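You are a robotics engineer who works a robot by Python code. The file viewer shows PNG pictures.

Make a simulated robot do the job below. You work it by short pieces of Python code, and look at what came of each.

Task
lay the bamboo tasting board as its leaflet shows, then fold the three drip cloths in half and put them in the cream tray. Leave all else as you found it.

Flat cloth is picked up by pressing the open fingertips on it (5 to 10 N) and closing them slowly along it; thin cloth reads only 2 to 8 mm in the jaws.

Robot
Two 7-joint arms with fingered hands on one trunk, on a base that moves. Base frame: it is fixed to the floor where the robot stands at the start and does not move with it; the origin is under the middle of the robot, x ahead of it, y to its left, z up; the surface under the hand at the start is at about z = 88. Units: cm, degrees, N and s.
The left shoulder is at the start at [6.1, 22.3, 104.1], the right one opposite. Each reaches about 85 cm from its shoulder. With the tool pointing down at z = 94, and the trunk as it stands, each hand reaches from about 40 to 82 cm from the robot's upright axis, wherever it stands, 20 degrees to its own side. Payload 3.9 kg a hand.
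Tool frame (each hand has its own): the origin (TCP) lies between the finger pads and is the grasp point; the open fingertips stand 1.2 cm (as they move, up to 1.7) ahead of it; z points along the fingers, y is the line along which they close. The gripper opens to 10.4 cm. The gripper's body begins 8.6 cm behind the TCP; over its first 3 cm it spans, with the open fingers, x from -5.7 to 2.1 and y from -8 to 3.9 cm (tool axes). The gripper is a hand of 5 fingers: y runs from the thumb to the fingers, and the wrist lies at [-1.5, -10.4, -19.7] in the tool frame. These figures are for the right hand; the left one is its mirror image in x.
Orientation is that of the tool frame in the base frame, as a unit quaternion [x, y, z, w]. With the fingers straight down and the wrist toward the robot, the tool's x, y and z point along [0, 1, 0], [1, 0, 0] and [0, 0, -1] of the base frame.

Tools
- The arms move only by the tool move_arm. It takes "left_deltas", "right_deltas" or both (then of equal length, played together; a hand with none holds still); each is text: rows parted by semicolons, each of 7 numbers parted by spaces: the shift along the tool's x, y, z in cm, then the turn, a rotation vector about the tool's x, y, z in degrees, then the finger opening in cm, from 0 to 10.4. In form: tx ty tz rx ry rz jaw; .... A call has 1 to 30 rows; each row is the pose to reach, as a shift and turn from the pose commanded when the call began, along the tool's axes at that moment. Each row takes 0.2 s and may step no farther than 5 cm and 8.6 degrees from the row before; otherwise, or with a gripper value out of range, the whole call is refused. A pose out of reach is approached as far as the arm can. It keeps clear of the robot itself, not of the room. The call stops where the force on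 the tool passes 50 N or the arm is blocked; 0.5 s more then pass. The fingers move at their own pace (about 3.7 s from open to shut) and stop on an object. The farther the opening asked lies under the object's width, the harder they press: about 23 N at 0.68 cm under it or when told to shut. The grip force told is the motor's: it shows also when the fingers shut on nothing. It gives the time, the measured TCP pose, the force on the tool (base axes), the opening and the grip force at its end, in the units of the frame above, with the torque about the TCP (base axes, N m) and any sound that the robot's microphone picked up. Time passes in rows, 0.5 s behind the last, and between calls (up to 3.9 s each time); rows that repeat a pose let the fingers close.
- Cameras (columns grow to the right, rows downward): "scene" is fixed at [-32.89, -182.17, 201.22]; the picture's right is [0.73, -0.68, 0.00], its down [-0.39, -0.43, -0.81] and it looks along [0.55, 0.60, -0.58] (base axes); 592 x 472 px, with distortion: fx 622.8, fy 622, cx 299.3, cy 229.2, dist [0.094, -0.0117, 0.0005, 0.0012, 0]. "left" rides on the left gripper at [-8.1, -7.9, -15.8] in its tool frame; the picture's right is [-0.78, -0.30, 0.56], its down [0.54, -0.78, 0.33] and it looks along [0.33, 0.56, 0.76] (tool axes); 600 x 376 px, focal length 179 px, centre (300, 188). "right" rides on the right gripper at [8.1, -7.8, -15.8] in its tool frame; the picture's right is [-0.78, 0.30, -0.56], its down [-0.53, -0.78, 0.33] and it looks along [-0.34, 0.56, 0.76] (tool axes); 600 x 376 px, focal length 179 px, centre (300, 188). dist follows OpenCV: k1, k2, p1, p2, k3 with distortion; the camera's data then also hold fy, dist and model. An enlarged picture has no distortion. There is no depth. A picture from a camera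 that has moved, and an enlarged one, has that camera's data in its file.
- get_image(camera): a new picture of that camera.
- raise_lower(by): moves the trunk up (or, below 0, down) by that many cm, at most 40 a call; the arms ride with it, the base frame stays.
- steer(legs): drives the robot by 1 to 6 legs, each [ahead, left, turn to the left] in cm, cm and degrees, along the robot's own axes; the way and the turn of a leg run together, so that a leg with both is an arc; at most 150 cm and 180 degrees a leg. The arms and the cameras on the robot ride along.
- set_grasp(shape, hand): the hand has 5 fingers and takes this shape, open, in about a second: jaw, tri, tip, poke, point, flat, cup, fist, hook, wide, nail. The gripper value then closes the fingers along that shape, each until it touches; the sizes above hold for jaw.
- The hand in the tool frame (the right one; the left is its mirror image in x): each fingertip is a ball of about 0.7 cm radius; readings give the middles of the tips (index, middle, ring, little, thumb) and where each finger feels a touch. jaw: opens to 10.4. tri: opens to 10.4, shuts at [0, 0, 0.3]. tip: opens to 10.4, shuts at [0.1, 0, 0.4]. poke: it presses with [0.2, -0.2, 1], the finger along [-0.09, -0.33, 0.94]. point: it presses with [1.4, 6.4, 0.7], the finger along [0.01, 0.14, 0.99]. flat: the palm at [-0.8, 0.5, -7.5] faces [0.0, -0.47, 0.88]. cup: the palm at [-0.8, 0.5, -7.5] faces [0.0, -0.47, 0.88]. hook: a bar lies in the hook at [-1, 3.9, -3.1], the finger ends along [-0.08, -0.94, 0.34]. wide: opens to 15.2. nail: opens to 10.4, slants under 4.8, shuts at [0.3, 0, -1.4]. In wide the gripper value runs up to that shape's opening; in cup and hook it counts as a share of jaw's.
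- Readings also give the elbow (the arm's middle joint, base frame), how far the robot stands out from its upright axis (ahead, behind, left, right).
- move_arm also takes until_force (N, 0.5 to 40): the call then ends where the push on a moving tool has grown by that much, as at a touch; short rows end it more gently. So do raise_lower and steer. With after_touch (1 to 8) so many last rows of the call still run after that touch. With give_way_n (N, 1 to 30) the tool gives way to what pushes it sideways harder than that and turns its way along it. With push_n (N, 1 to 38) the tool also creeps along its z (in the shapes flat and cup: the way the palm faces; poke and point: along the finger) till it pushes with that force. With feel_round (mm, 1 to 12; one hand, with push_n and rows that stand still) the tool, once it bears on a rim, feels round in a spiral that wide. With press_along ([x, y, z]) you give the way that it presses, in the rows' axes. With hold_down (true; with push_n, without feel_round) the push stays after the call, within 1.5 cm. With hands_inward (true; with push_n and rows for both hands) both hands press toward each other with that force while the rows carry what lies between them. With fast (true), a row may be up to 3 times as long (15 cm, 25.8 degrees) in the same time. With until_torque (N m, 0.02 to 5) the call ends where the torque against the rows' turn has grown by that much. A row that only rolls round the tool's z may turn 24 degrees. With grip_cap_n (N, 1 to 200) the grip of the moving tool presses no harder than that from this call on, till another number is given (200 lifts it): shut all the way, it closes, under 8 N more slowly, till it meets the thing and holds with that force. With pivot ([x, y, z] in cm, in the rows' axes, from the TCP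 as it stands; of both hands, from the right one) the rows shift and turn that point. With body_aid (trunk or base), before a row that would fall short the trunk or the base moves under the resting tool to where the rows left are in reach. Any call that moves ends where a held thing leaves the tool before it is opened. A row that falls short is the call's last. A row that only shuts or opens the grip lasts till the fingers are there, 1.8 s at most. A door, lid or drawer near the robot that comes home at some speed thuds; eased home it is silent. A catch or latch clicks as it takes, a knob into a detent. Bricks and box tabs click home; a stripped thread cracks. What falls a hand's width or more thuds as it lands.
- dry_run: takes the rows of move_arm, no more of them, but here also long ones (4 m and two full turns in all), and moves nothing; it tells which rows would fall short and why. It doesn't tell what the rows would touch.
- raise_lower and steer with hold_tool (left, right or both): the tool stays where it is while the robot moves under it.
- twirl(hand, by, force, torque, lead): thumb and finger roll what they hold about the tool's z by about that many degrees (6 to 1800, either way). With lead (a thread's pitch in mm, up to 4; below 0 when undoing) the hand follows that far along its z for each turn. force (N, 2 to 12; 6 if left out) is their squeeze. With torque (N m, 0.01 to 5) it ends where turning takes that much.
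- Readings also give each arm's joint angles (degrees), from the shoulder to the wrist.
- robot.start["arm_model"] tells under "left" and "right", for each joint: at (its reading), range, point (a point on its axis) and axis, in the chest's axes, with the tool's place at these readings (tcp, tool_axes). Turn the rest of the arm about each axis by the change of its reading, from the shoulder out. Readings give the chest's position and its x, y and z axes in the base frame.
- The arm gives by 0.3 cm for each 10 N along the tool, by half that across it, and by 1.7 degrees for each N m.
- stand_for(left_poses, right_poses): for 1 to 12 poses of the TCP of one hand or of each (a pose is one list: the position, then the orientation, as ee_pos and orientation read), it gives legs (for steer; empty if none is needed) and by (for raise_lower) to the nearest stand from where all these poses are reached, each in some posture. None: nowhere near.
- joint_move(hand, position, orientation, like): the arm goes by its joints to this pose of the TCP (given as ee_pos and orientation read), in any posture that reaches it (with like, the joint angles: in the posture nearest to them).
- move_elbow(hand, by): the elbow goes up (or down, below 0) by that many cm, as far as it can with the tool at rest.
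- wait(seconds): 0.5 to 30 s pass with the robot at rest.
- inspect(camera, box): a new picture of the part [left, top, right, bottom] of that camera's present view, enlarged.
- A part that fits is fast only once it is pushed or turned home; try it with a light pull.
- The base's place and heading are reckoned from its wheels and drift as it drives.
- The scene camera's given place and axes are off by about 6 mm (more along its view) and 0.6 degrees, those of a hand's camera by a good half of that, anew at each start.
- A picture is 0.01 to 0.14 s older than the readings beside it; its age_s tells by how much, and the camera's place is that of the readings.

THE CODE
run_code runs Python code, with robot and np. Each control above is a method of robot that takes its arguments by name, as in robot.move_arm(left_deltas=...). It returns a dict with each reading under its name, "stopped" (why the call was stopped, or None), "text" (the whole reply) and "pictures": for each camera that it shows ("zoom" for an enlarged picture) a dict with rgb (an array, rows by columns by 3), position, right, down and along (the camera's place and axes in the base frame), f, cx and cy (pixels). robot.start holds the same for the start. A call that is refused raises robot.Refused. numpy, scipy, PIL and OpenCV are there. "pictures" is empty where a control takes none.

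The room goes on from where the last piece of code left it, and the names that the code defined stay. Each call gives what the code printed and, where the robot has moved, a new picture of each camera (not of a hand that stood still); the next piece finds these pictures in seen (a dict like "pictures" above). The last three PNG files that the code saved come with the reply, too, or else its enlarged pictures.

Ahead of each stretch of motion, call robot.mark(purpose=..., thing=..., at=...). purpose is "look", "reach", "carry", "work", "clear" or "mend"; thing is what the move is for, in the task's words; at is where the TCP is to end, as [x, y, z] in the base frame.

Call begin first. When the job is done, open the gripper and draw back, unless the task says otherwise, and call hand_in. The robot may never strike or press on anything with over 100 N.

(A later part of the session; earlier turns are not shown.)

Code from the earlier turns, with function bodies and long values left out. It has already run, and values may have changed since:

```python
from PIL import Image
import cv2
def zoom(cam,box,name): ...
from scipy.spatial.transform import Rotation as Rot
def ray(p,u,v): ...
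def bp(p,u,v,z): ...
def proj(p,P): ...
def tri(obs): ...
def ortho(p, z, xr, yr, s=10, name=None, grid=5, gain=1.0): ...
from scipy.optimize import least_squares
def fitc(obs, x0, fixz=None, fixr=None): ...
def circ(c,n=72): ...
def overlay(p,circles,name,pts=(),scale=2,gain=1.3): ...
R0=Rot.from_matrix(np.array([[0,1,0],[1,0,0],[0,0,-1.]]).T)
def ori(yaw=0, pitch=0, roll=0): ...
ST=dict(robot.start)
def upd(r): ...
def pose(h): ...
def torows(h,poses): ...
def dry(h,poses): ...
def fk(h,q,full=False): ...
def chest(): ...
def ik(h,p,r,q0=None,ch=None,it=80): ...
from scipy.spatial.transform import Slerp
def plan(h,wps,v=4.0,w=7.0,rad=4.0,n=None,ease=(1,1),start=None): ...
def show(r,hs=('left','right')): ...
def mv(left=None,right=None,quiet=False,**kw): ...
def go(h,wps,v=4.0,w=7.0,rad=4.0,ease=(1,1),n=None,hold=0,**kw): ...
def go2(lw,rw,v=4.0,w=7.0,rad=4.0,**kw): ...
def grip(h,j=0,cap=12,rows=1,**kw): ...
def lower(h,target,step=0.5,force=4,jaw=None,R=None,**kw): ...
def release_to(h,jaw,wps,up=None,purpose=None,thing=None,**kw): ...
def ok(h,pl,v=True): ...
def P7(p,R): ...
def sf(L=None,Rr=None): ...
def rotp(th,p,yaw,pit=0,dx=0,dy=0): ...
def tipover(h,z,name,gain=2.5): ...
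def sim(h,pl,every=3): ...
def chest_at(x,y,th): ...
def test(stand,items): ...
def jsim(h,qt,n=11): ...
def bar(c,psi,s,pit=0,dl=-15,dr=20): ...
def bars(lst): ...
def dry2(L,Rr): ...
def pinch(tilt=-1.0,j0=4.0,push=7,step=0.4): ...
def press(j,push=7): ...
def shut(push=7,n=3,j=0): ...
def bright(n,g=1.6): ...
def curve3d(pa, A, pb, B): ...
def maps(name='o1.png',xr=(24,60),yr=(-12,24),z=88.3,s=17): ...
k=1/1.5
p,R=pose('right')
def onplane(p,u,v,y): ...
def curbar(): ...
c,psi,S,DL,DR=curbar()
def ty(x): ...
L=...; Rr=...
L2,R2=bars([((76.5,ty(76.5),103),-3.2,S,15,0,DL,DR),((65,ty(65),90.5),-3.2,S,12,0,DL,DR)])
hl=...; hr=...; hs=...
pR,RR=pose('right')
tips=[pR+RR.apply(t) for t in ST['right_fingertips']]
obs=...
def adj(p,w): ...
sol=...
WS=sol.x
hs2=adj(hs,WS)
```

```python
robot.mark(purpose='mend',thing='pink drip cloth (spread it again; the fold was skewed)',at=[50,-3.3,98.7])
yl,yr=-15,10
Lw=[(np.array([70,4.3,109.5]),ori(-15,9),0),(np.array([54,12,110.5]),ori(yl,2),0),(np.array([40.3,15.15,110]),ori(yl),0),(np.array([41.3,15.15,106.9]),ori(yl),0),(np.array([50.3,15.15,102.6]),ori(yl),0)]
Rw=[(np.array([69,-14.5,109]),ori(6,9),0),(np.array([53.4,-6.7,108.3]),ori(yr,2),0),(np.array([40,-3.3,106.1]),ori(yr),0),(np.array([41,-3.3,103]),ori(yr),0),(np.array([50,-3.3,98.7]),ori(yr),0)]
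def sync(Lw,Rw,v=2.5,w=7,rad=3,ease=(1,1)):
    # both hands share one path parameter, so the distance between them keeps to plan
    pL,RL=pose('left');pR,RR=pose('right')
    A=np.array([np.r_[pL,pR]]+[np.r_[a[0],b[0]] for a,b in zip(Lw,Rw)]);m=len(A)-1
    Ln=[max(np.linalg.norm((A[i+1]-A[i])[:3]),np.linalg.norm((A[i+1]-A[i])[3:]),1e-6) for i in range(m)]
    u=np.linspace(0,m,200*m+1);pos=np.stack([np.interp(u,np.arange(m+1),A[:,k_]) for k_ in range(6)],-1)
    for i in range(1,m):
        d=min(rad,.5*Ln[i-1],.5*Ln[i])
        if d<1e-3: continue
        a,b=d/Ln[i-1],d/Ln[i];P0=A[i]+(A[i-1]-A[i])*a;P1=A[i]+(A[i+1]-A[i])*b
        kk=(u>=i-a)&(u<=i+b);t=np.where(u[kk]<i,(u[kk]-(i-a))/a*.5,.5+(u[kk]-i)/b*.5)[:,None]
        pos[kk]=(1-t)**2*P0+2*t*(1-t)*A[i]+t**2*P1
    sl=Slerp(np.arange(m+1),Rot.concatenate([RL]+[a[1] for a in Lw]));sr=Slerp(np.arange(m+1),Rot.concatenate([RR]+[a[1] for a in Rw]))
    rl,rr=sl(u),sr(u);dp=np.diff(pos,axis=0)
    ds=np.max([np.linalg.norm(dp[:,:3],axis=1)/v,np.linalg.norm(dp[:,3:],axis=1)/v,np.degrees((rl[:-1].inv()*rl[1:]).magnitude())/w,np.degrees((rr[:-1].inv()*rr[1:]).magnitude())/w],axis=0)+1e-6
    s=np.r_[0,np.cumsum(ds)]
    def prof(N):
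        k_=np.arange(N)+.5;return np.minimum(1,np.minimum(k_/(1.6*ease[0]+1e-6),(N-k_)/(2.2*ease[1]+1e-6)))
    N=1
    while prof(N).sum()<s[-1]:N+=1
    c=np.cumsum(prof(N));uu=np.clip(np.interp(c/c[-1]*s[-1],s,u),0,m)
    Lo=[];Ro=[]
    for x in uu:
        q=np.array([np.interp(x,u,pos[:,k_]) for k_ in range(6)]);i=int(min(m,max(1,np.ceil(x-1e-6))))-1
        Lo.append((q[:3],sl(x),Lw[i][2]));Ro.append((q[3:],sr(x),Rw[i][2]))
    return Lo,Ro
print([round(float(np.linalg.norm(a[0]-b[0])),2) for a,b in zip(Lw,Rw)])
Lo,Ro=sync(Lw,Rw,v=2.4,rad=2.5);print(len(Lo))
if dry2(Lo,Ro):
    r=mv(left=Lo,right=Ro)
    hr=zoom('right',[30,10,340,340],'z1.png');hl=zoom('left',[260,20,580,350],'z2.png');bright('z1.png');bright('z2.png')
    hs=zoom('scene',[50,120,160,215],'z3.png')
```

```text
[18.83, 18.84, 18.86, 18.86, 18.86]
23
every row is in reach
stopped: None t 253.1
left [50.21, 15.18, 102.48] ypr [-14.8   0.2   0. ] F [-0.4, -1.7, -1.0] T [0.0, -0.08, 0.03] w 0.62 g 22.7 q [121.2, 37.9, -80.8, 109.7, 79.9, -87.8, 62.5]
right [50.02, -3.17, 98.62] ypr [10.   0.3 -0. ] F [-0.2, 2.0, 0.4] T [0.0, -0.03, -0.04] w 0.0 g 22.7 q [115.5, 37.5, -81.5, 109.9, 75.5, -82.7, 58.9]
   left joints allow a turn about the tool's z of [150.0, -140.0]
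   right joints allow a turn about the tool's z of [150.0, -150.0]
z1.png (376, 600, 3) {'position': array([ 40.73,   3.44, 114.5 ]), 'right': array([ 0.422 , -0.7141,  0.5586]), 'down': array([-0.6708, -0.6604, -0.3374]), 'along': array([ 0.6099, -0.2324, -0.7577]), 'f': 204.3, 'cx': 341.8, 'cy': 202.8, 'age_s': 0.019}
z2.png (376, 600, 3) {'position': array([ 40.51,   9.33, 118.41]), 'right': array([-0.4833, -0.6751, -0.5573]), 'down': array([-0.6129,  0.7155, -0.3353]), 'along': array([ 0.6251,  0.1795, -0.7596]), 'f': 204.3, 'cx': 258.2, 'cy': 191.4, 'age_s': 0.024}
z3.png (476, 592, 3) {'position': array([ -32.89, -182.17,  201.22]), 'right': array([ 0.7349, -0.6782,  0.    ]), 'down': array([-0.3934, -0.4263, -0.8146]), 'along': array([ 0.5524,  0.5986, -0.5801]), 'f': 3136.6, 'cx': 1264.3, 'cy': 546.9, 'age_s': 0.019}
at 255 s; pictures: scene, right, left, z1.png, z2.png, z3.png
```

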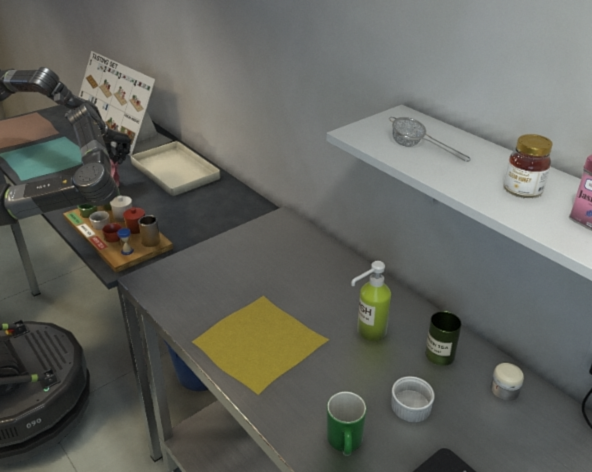

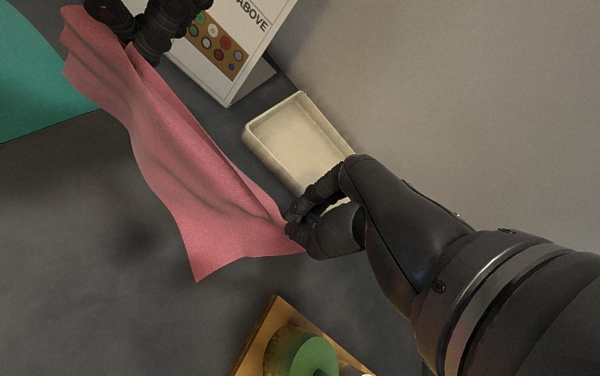

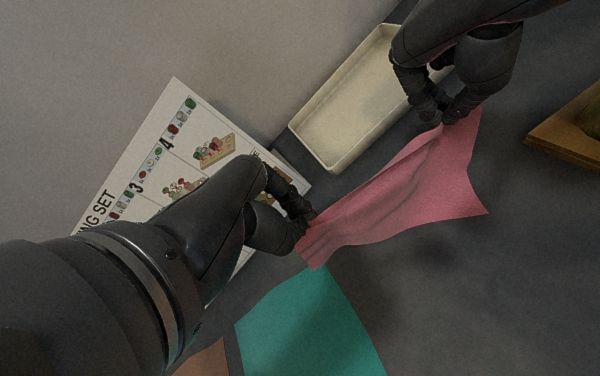

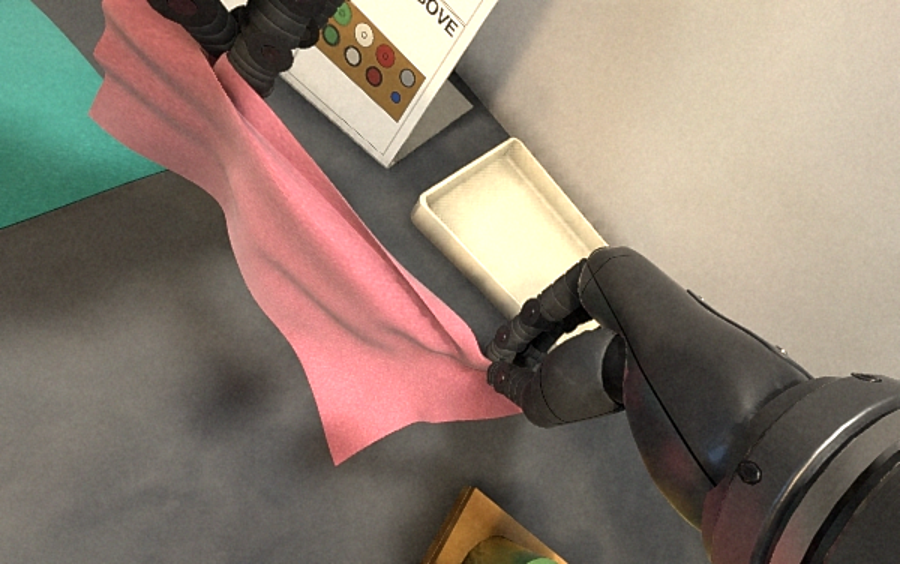

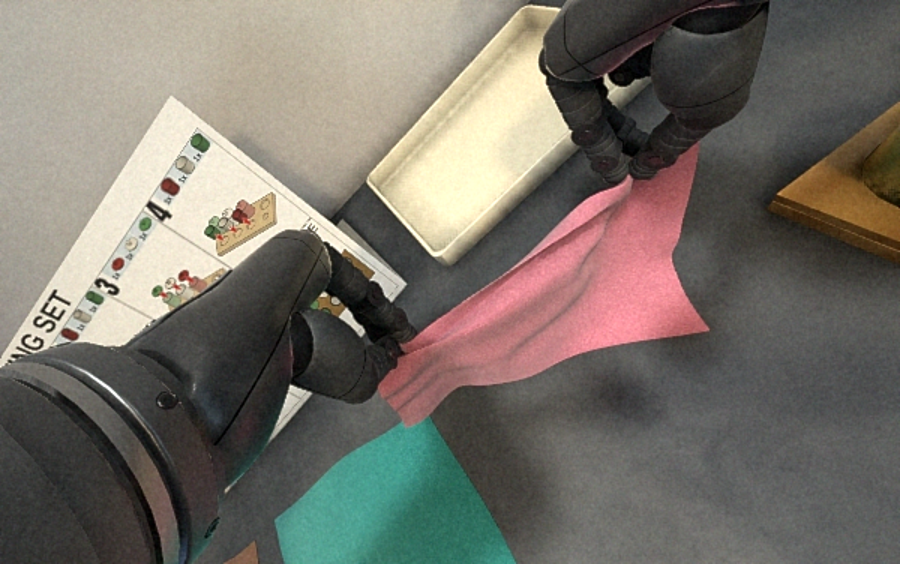

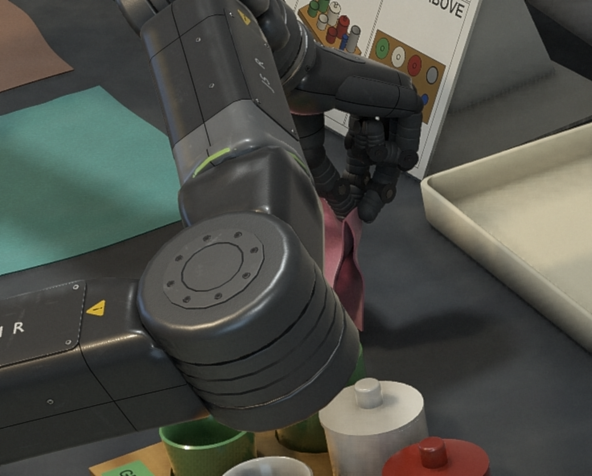

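```python
Lw=[(np.array([49.8,15.15,101.6]),ori(yl),0),(np.array([46.5,15.15,98.8]),ori(yl),0),(np.array([42.3,15.15,94.3]),ori(yl),0),(np.array([38.7,15.2,91.0]),ori(yl),0)]
Rw=[(np.array([49.5,-3.2,97.7]),ori(yr),0),(np.array([46.3,-3.2,94.9]),ori(yr),0),(np.array([42.8,-3.2,91.3]),ori(yr),0),(np.array([42.0,-3.2,90.9]),ori(yr),0)]
print([round(float(np.linalg.norm(a[0]-b[0])),2) for a,b in zip(Lw,Rw)])
Lo,Ro=sync(Lw,Rw,v=1.5,rad=2)
if dry2(Lo,Ro):
    r=mv(left=Lo,right=Ro)
    maps(xr=(28,58))
    hr=zoom('right',[30,10,340,340],'z1.png');hl=zoom('left',[260,20,580,350],'z2.png');bright('z1.png');bright('z2.png')
```

```text
[18.76, 18.76, 18.6, 18.69]
every row is in reach
stopped: None t 257.5
left [38.76, 15.15, 91.02] ypr [-15.2   0.2  -0.1] F [0.3, -1.2, -0.3] T [0.03, -0.02, 0.03] w 0.61 g 22.4 q [114.3, 41.1, -87.2, 139.5, 68.6, -88.7, 88.8]
right [42.01, -3.27, 90.91] ypr [10.  -0.1 -0.2] F [-0.2, 0.9, 0.1] T [0.0, 0.0, -0.01] w 0.0 g 23.0 q [110.0, 43.5, -85.6, 130.9, 67.0, -83.2, 74.1]
   left joints allow a turn about the tool's z of [250.0, -130.0]
   right joints allow a turn about the tool's z of [140.0, -230.0]
z1.png (376, 600, 3) {'position': array([ 32.84,   3.42, 106.83]), 'right': array([ 0.4255, -0.7117,  0.5589]), 'down': array([-0.6737, -0.6616, -0.3293]), 'along': array([ 0.6041, -0.2365, -0.761 ]), 'f': 204.3, 'cx': 341.8, 'cy': 202.8, 'age_s': 0.041}
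z2.png (376, 600, 3) {'position': array([ 29.  ,   9.41, 106.98]), 'right': array([-0.4885, -0.6717, -0.5569]), 'down': array([-0.6071,  0.7201, -0.336 ]), 'along': array([ 0.6267,  0.1741, -0.7596]), 'f': 204.3, 'cx': 258.2, 'cy': 191.4, 'age_s': 0.016}
at 258 s; pictures: scene, right, left, o1.png, z1.png, z2.png
```

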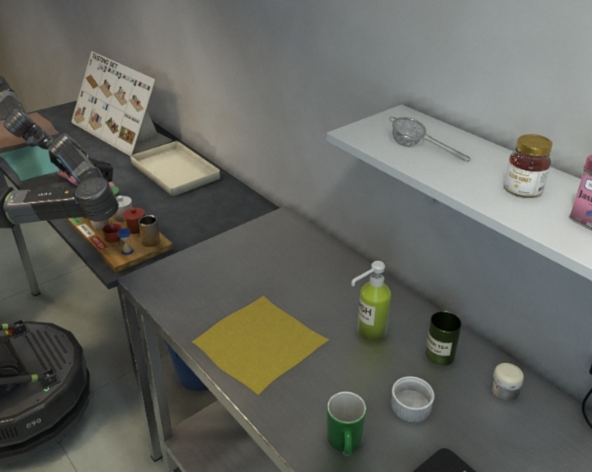

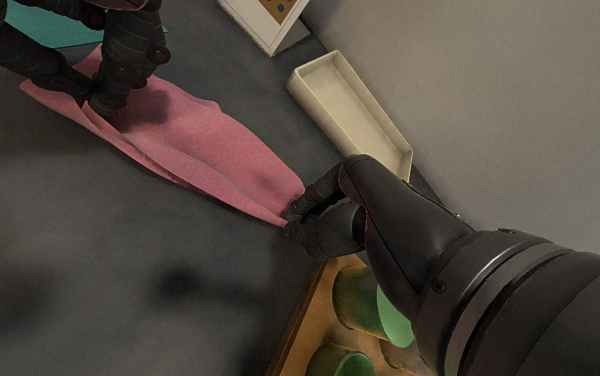

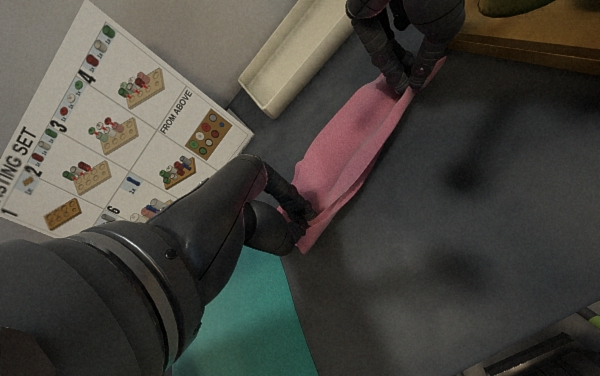

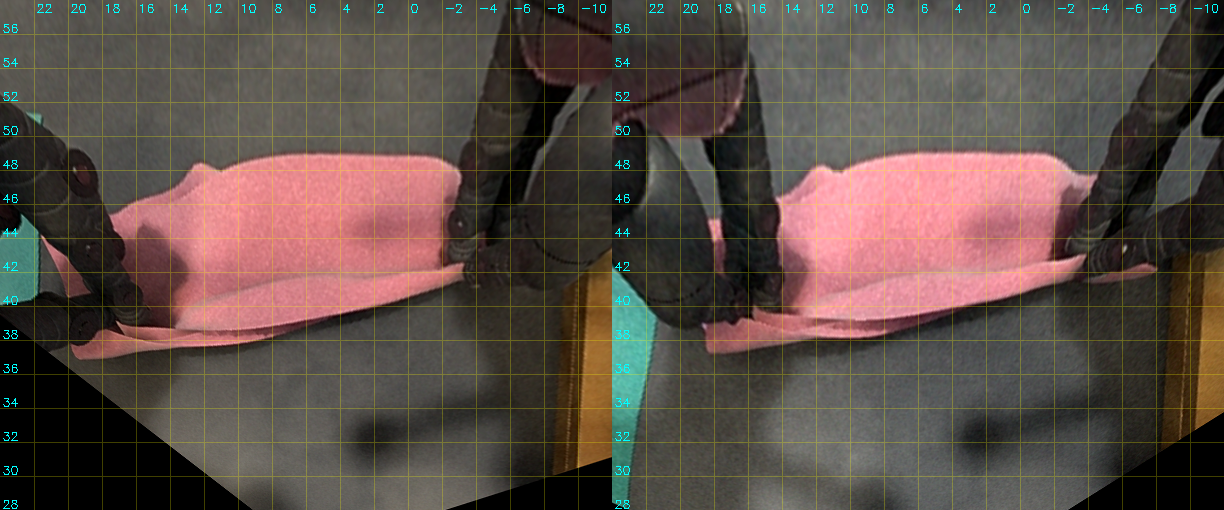

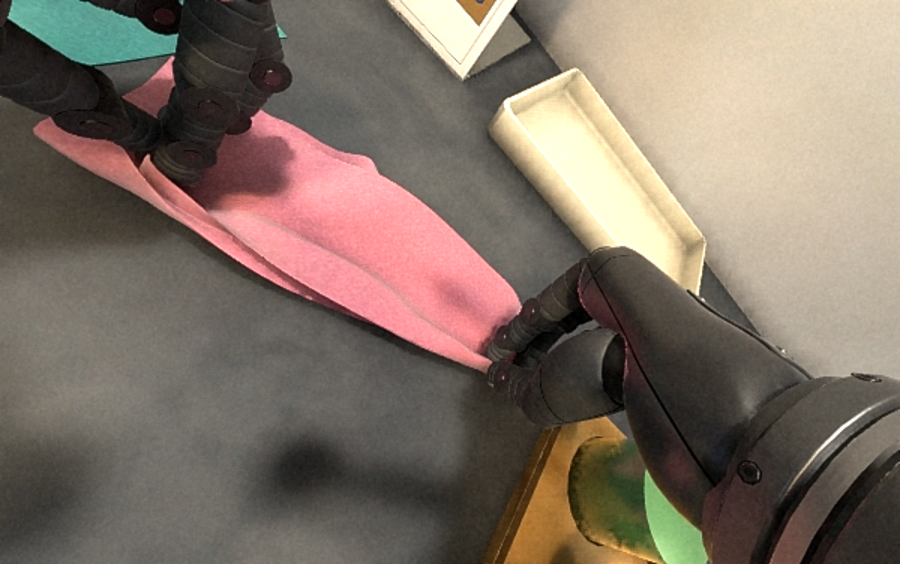

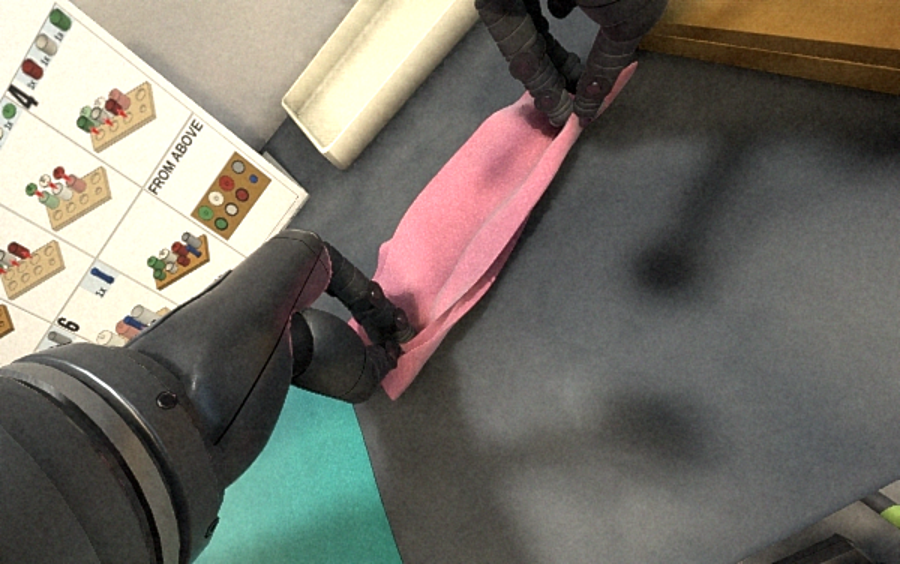

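```python
def W(lst,yaw,pit=0,j=0): return [(np.array(p,float),ori(yaw,pit),j) for p in lst]
Lw=W([(42,15.1,98),(50,15,104.5),(57,15,104.5)],yl)
Rw=W([(43.5,-3.35,100.5),(50,-3.4,108.4),(57,-3.4,108.4)],yr)
Lo,Ro=sync(Lw,Rw,v=2.4,rad=3)
if dry2(Lo,Ro):
    r=mv(left=Lo,right=Ro)
    hr=zoom('right',[30,10,340,340],'z1.png');hl=zoom('left',[260,20,580,350],'z2.png');bright('z1.png');bright('z2.png')
    hs=zoom('scene',[80,100,180,200],'z3.png')
    Image.fromarray(np.clip(hs['rgb']*1.4,0,255).astype(np.uint8)).resize((1184,952),Image.BICUBIC).save('z3.png')
```

```text
every row is in reach
stopped: None t 260.5
left [57.02, 15.05, 104.5] ypr [-14.7  -0.1  -0.1] F [-0.3, -1.6, -0.2] T [0.04, -0.08, 0.06] w 0.6 g 23.4 q [121.1, 32.8, -81.3, 92.8, 79.6, -85.3, 51.0]
right [57.0, -3.39, 108.4] ypr [10.   0.2  0.1] F [-0.2, 1.3, -0.4] T [-0.02, -0.03, -0.04] w 0.0 g 22.9 q [123.0, 27.4, -78.7, 82.8, 82.6, -85.8, 42.0]
   left joints allow a turn about the tool's z of [110.0, -110.0]
   right joints allow a turn about the tool's z of [100.0, -90.0]
z1.png (376, 600, 3) {'position': array([ 47.74,   3.2 , 124.32]), 'right': array([ 0.4238, -0.7147,  0.5564]), 'down': array([-0.6716, -0.6601, -0.3366]), 'along': array([ 0.6078, -0.231 , -0.7597]), 'f': 204.3, 'cx': 341.8, 'cy': 202.8, 'age_s': 0.04}
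z2.png (376, 600, 3) {'position': array([ 47.34,   9.2 , 120.45]), 'right': array([-0.4847, -0.6754, -0.5557]), 'down': array([-0.6141,  0.7152, -0.3337]), 'along': array([ 0.6229,  0.1795, -0.7614]), 'f': 204.3, 'cx': 258.2, 'cy': 191.4, 'age_s': 0.032}
z3.png (476, 592, 3) {'position': array([ -32.89, -182.17,  201.22]), 'right': array([ 0.7349, -0.6782,  0.    ]), 'down': array([-0.3934, -0.4263, -0.8146]), 'along': array([ 0.5524,  0.5986, -0.5801]), 'f': 2977.7, 'cx': 1098.2, 'cy': 614.6, 'age_s': 0.027}
at 262 s; pictures: scene, right, left, z1.png, z2.png, z3.png
```

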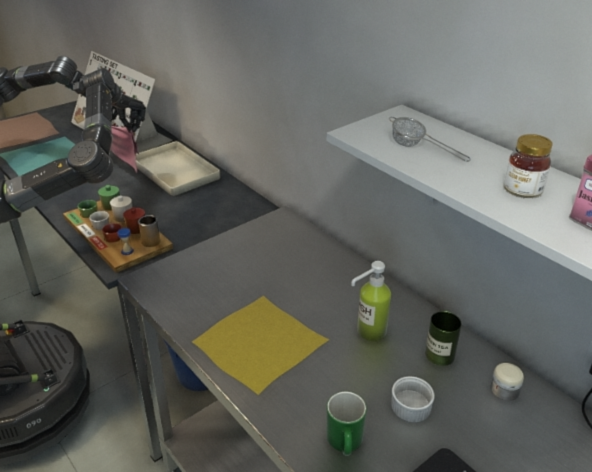

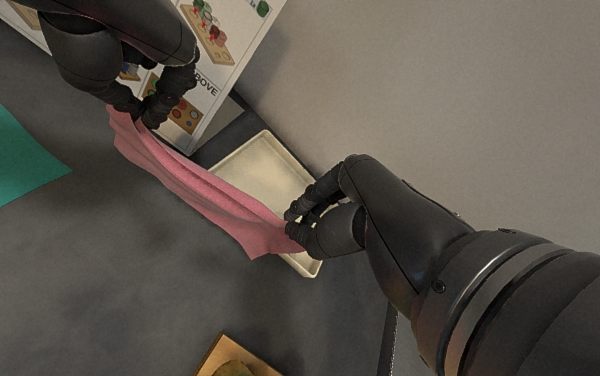

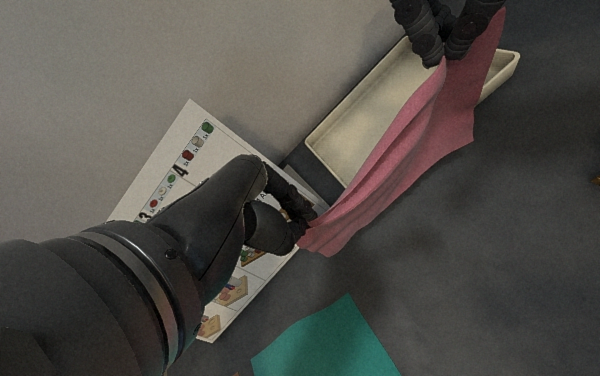

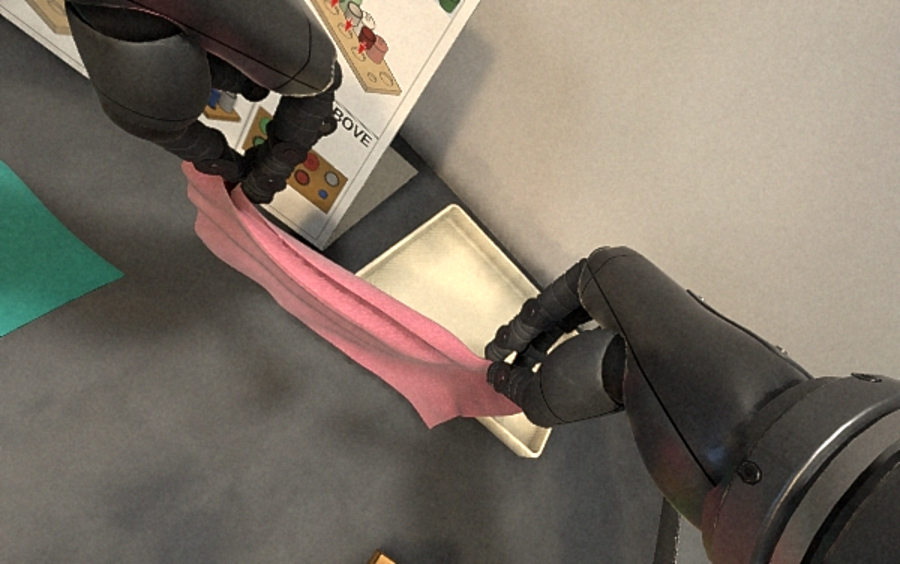

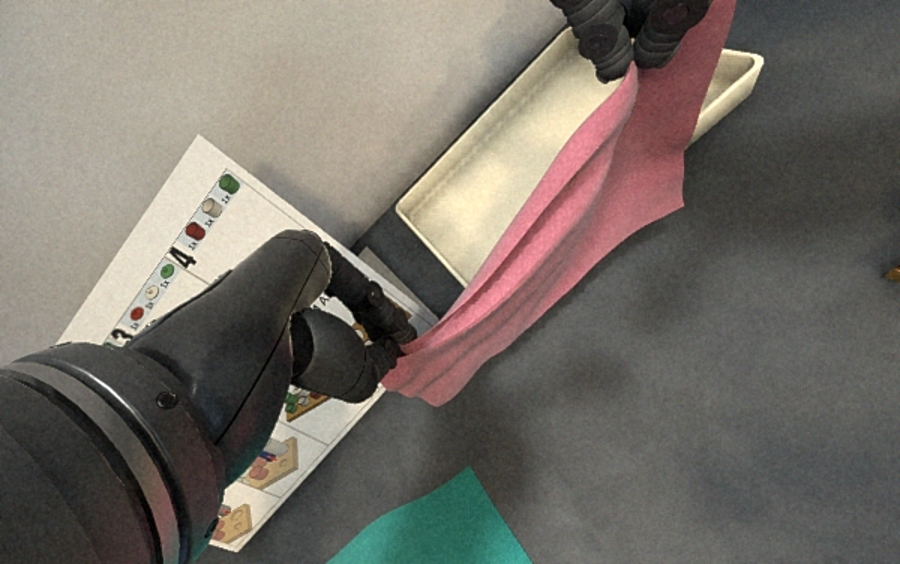

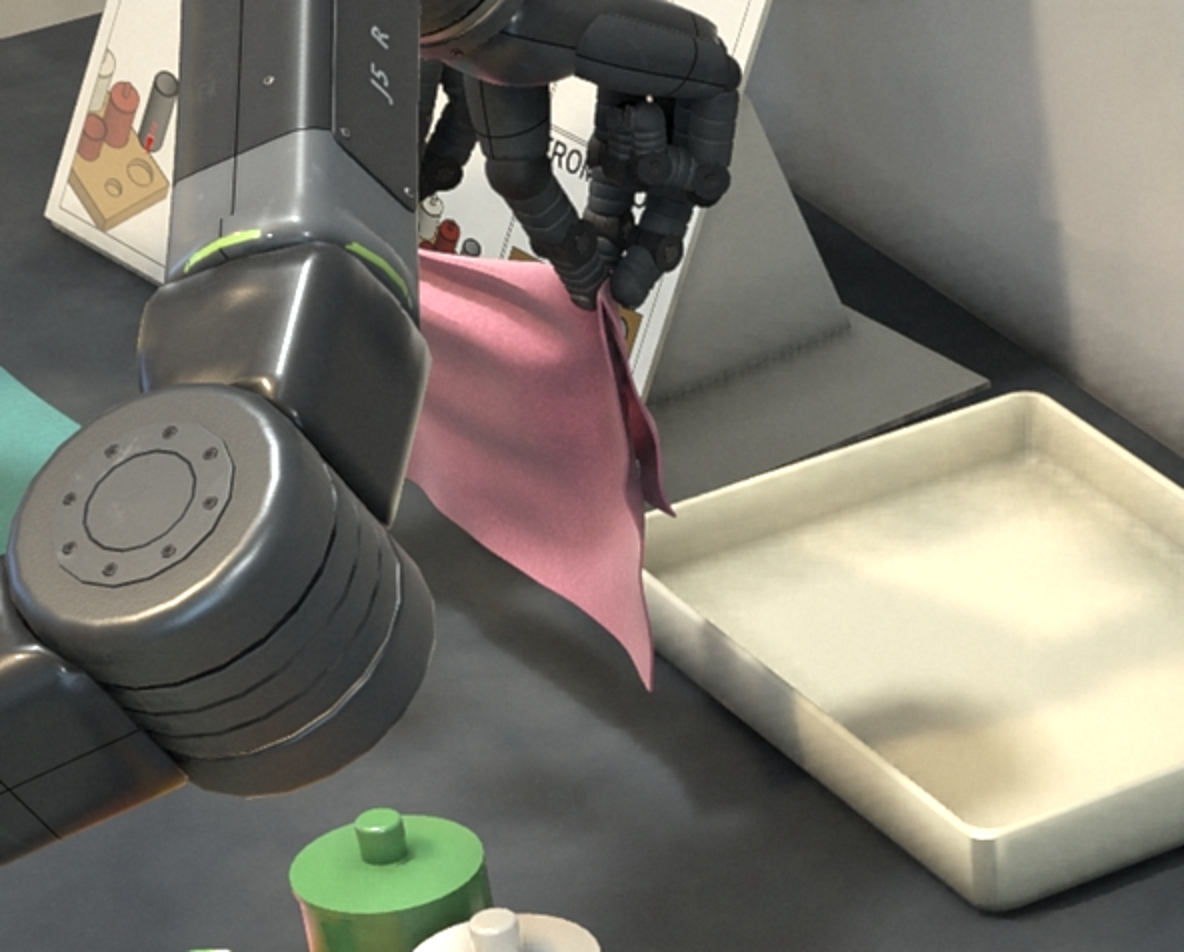

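```python
Lw=W([(57,15,101.0),(54.5,15,99.0),(50,15,96.8),(44,15.1,92.0),(41.5,15.1,90.6)],yl)
Rw=W([(57,-3.4,104.9),(54.5,-3.4,102.9),(50,-3.4,100.7),(43.5,-3.3,95.7),(37.9,-3.3,90.7)],yr)
Lo,Ro=sync(Lw,Rw,v=1.4,rad=1.5);print(len(Lo))
if dry2(Lo,Ro):
    r=mv(left=Lo,right=Ro)
    maps(xr=(30,60))
    hr=zoom('right',[60,10,340,300],'z1.png');hl=zoom('left',[240,20,520,300],'z2.png');bright('z1.png');bright('z2.png')
```

```text
22
every row is in reach
stopped: None t 266.7
left [41.47, 15.16, 90.54] ypr [-15.2  -0.1  -0.1] F [-0.4, -2.0, -0.2] T [0.06, -0.03, 0.04] w 0.6 g 23.4 q [112.3, 41.8, -87.6, 134.8, 66.9, -86.6, 83.7]
right [37.88, -3.39, 90.73] ypr [ 9.9 -0.2 -0.1] F [0.2, 1.9, 0.4] T [-0.01, -0.03, -0.04] w 0.0 g 23.6 q [111.0, 45.0, -84.6, 138.9, 68.2, -86.2, 80.1]
   left joints allow a turn about the tool's z of [240.0, -130.0]
   right joints allow a turn about the tool's z of [140.0, -240.0]
z1.png (376, 600, 3) {'position': array([ 28.73,   3.3 , 106.65]), 'right': array([ 0.4255, -0.7126,  0.5579]), 'down': array([-0.6748, -0.6606, -0.3292]), 'along': array([ 0.6031, -0.2364, -0.7619]), 'f': 232.5, 'cx': 389.0, 'cy': 230.8, 'age_s': 0.037}
z2.png (376, 600, 3) {'position': array([ 31.77,   9.41, 106.52]), 'right': array([-0.4915, -0.6708, -0.5554]), 'down': array([-0.6084,  0.7208, -0.3321]), 'along': array([ 0.6231,  0.1747, -0.7624]), 'f': 240.8, 'cx': 197.1, 'cy': 225.6, 'age_s': 0.046}
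at 267 s; pictures: scene, right, left, o1.png, z1.png, z2.png
```

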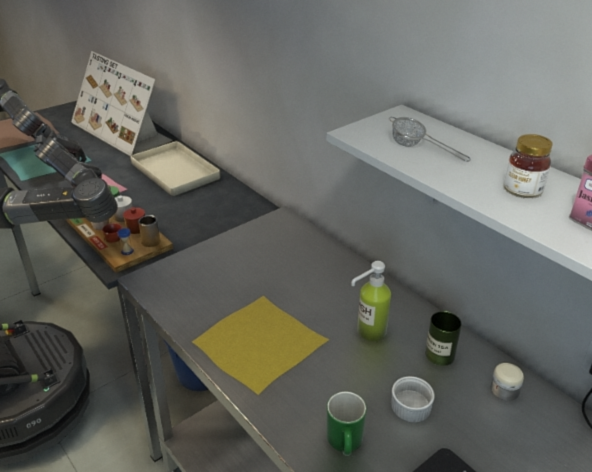

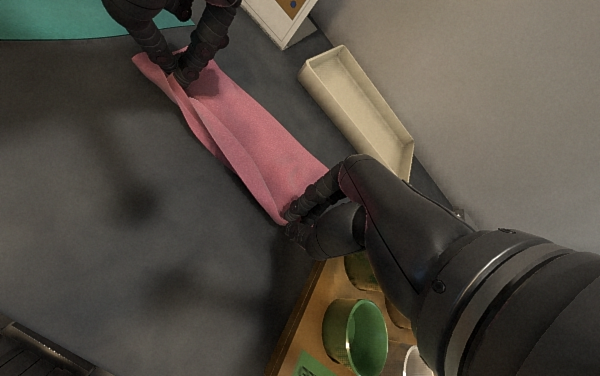

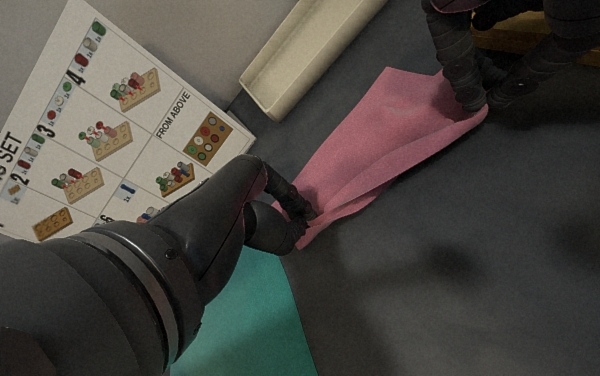

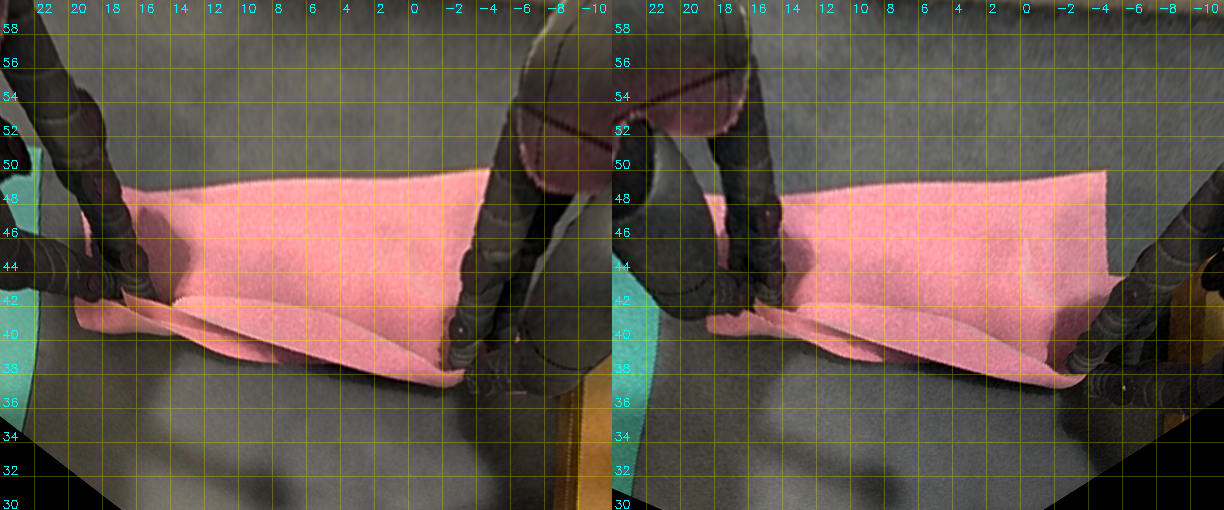

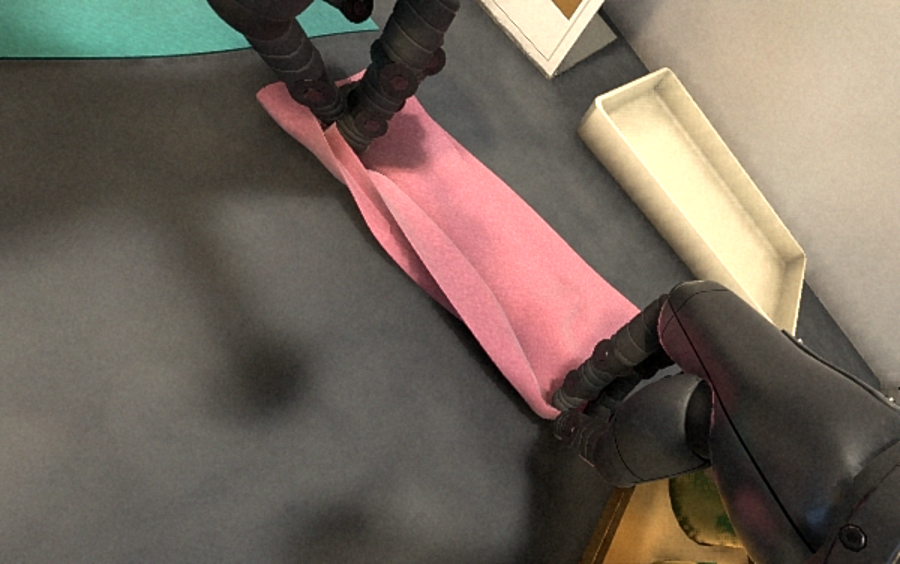

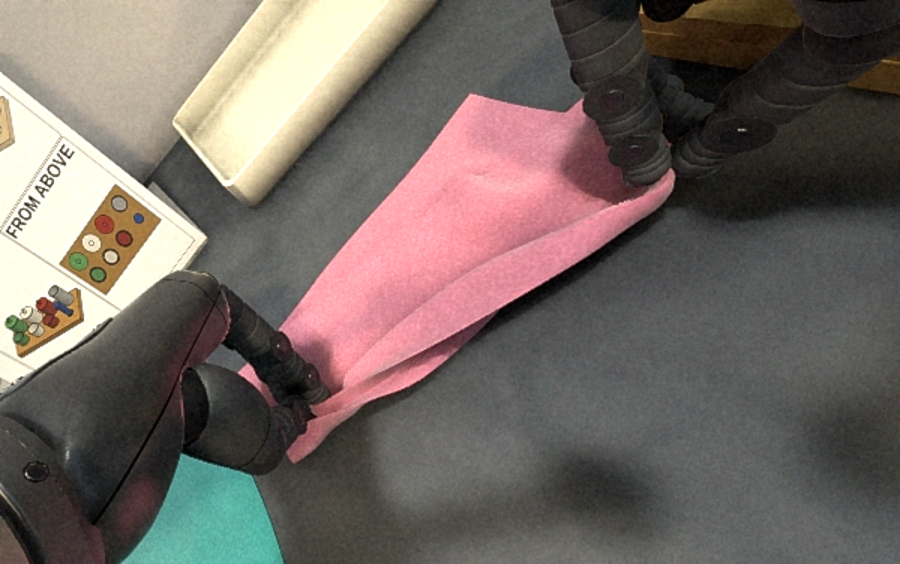

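```python
pL,RL=pose('left');pR,RR=pose('right')
r=mv(left=[(pL,RL,3.5),(pL+[-0.3,0,0.5],RL,3.5),(pL+[-0.5,0,2],RL,3.5),(pL+[0,0,4],RL,3.5),(pL+[2,0.5,6],RL,4),(pL+[4,0.8,6.5],RL,4),(pL+[5,1,6.5],RL,4)],
     right=[(pR,RR,3.5),(pR+[-0.3,0,0.5],RR,3.5),(pR+[-0.5,0,2],RR,3.5),(pR+[0.5,0,4],RR,3.5),(pR+[3.5,0.2,6],RR,4),(pR+[7,0.4,6.3],RR,4),(pR+[9,0.5,6.3],RR,4)])
hr=zoom('right',[60,90,330,330],'z1.png');hl=zoom('left',[265,80,530,320],'z2.png')
def enh(im,name):
    g=im.astype(np.float32);m=cv2.GaussianBlur(g,(0,0),14);s=cv2.GaussianBlur(g,(0,0),1.2)
    Image.fromarray(np.clip(m*1.2+(s-m)*5,0,255).astype(np.uint8)).save(name)
enh(ortho(hr,88.5,(32,56),(-12,24),28,None,grid=0),'o1.png');enh(ortho(hl,88.5,(32,56),(-12,24),28,None,grid=0),'o2.png')
ortho(hl,88.5,(32,56),(-12,24),28,'o3.png',grid=2,gain=1.6)
```

```text
stopped: None t 269.5
left [46.42, 16.22, 97.1] ypr [-15.3  -0.1  -0.1] F [-0.4, -0.2, -0.3] T [0.02, -0.08, 0.03] w 3.98 g 0.1 q [117.5, 42.8, -83.0, 122.4, 75.9, -86.1, 70.1]
right [46.78, -2.85, 97.06] ypr [10.1 -0.1  0.2] F [-0.4, 0.2, 0.1] T [-0.05, -0.05, -0.03] w 3.93 g 0.1 q [114.8, 39.4, -81.4, 117.3, 75.0, -84.0, 64.1]
   left joints allow a turn about the tool's z of [210.0, -140.0]
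   right joints allow a turn about the tool's z of [150.0, -200.0]
z1.png (376, 600, 3) {'position': array([ 37.65,   3.73, 113.03]), 'right': array([ 0.4289, -0.7138,  0.5536]), 'down': array([-0.6732, -0.6612, -0.3311]), 'along': array([ 0.6024, -0.2307, -0.7641]), 'f': 280.9, 'cx': 464.5, 'cy': 153.5, 'age_s': 0.02}
z2.png (376, 600, 3) {'position': array([ 36.73,  10.48, 113.1 ]), 'right': array([-0.4922, -0.6702, -0.5555]), 'down': array([-0.6075,  0.7216, -0.3322]), 'along': array([ 0.6234,  0.174 , -0.7623]), 'f': 280.9, 'cx': 147.2, 'cy': 169.2, 'age_s': 0.029}
at 269 s; pictures: scene, right, left, o1.png, o2.png, o3.png
```

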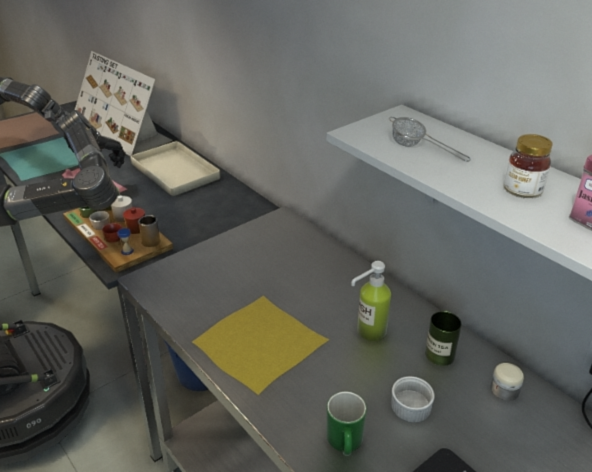

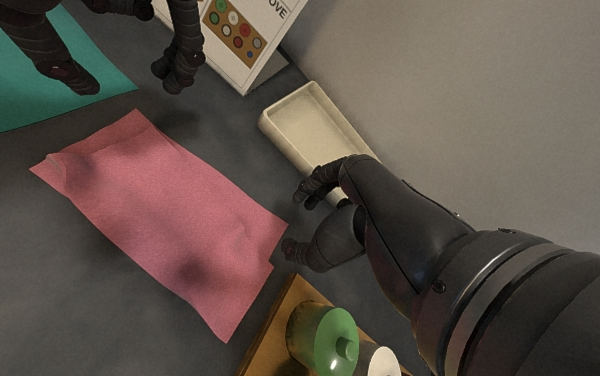

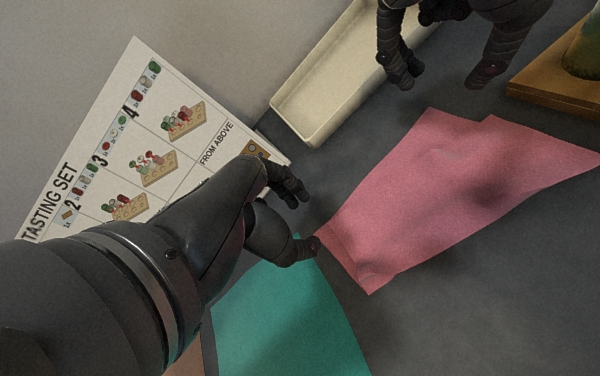

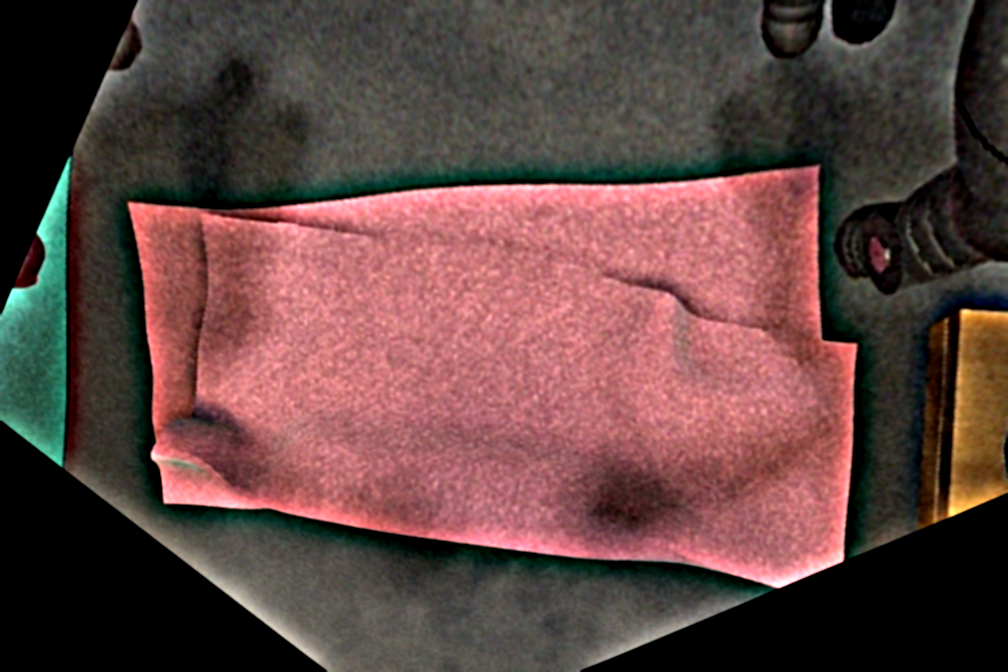

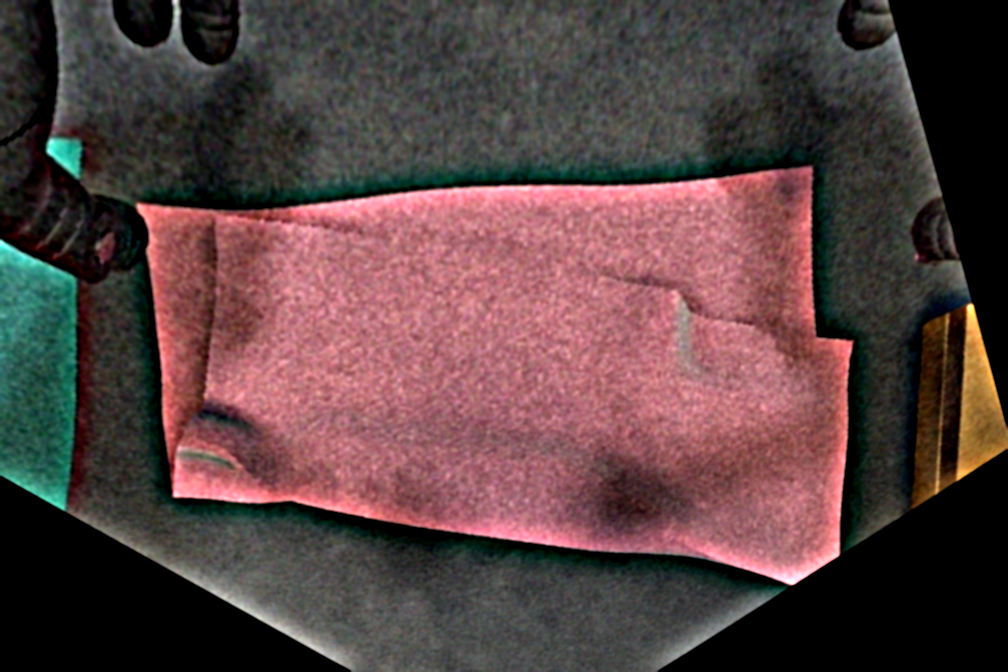

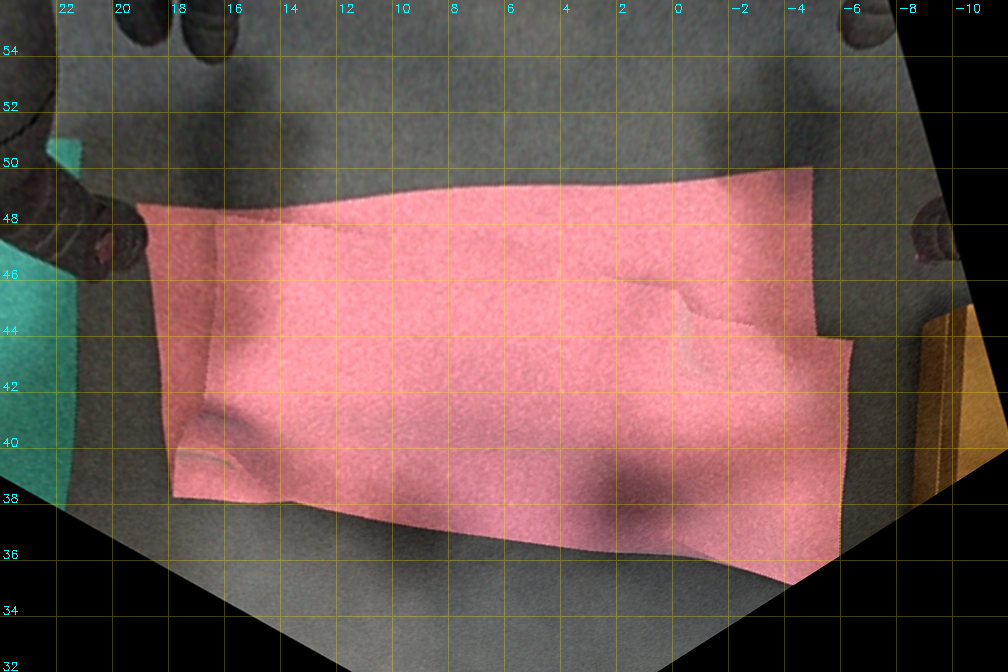

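```python
cr,cl=maps('o1.png',xr=(24,60),yr=(-12,28),s=16)
im=np.array(Image.open('o1.png'));enh(im,'o2.png')
sc=robot.get_image(camera='scene')['pictures']['scene']
Image.fromarray(cv2.resize(sc['rgb'],None,fx=2,fy=2,interpolation=cv2.INTER_CUBIC)).save('s1.png')
print(pose('left'),pose('right'))
```

```text
(array([46.42, 16.22, 97.1 ]), Rotation.from_matrix(array([[ 0.26344986,  0.96467178, -0.00158925],
                            [ 0.96467178, -0.26345186, -0.00121342],
                            [-0.00158925, -0.00121342, -0.999998  ]]))) (array([46.78, -2.85, 97.06]), Rotation.from_matrix(array([[-0.17604055,  0.98437814, -0.0030666 ],
                            [ 0.98437814,  0.17604855,  0.00256683],
                            [ 0.0030666 , -0.00256683, -0.999992  ]])))
at 269 s; pictures: o1.png, o2.png, s1.png
```

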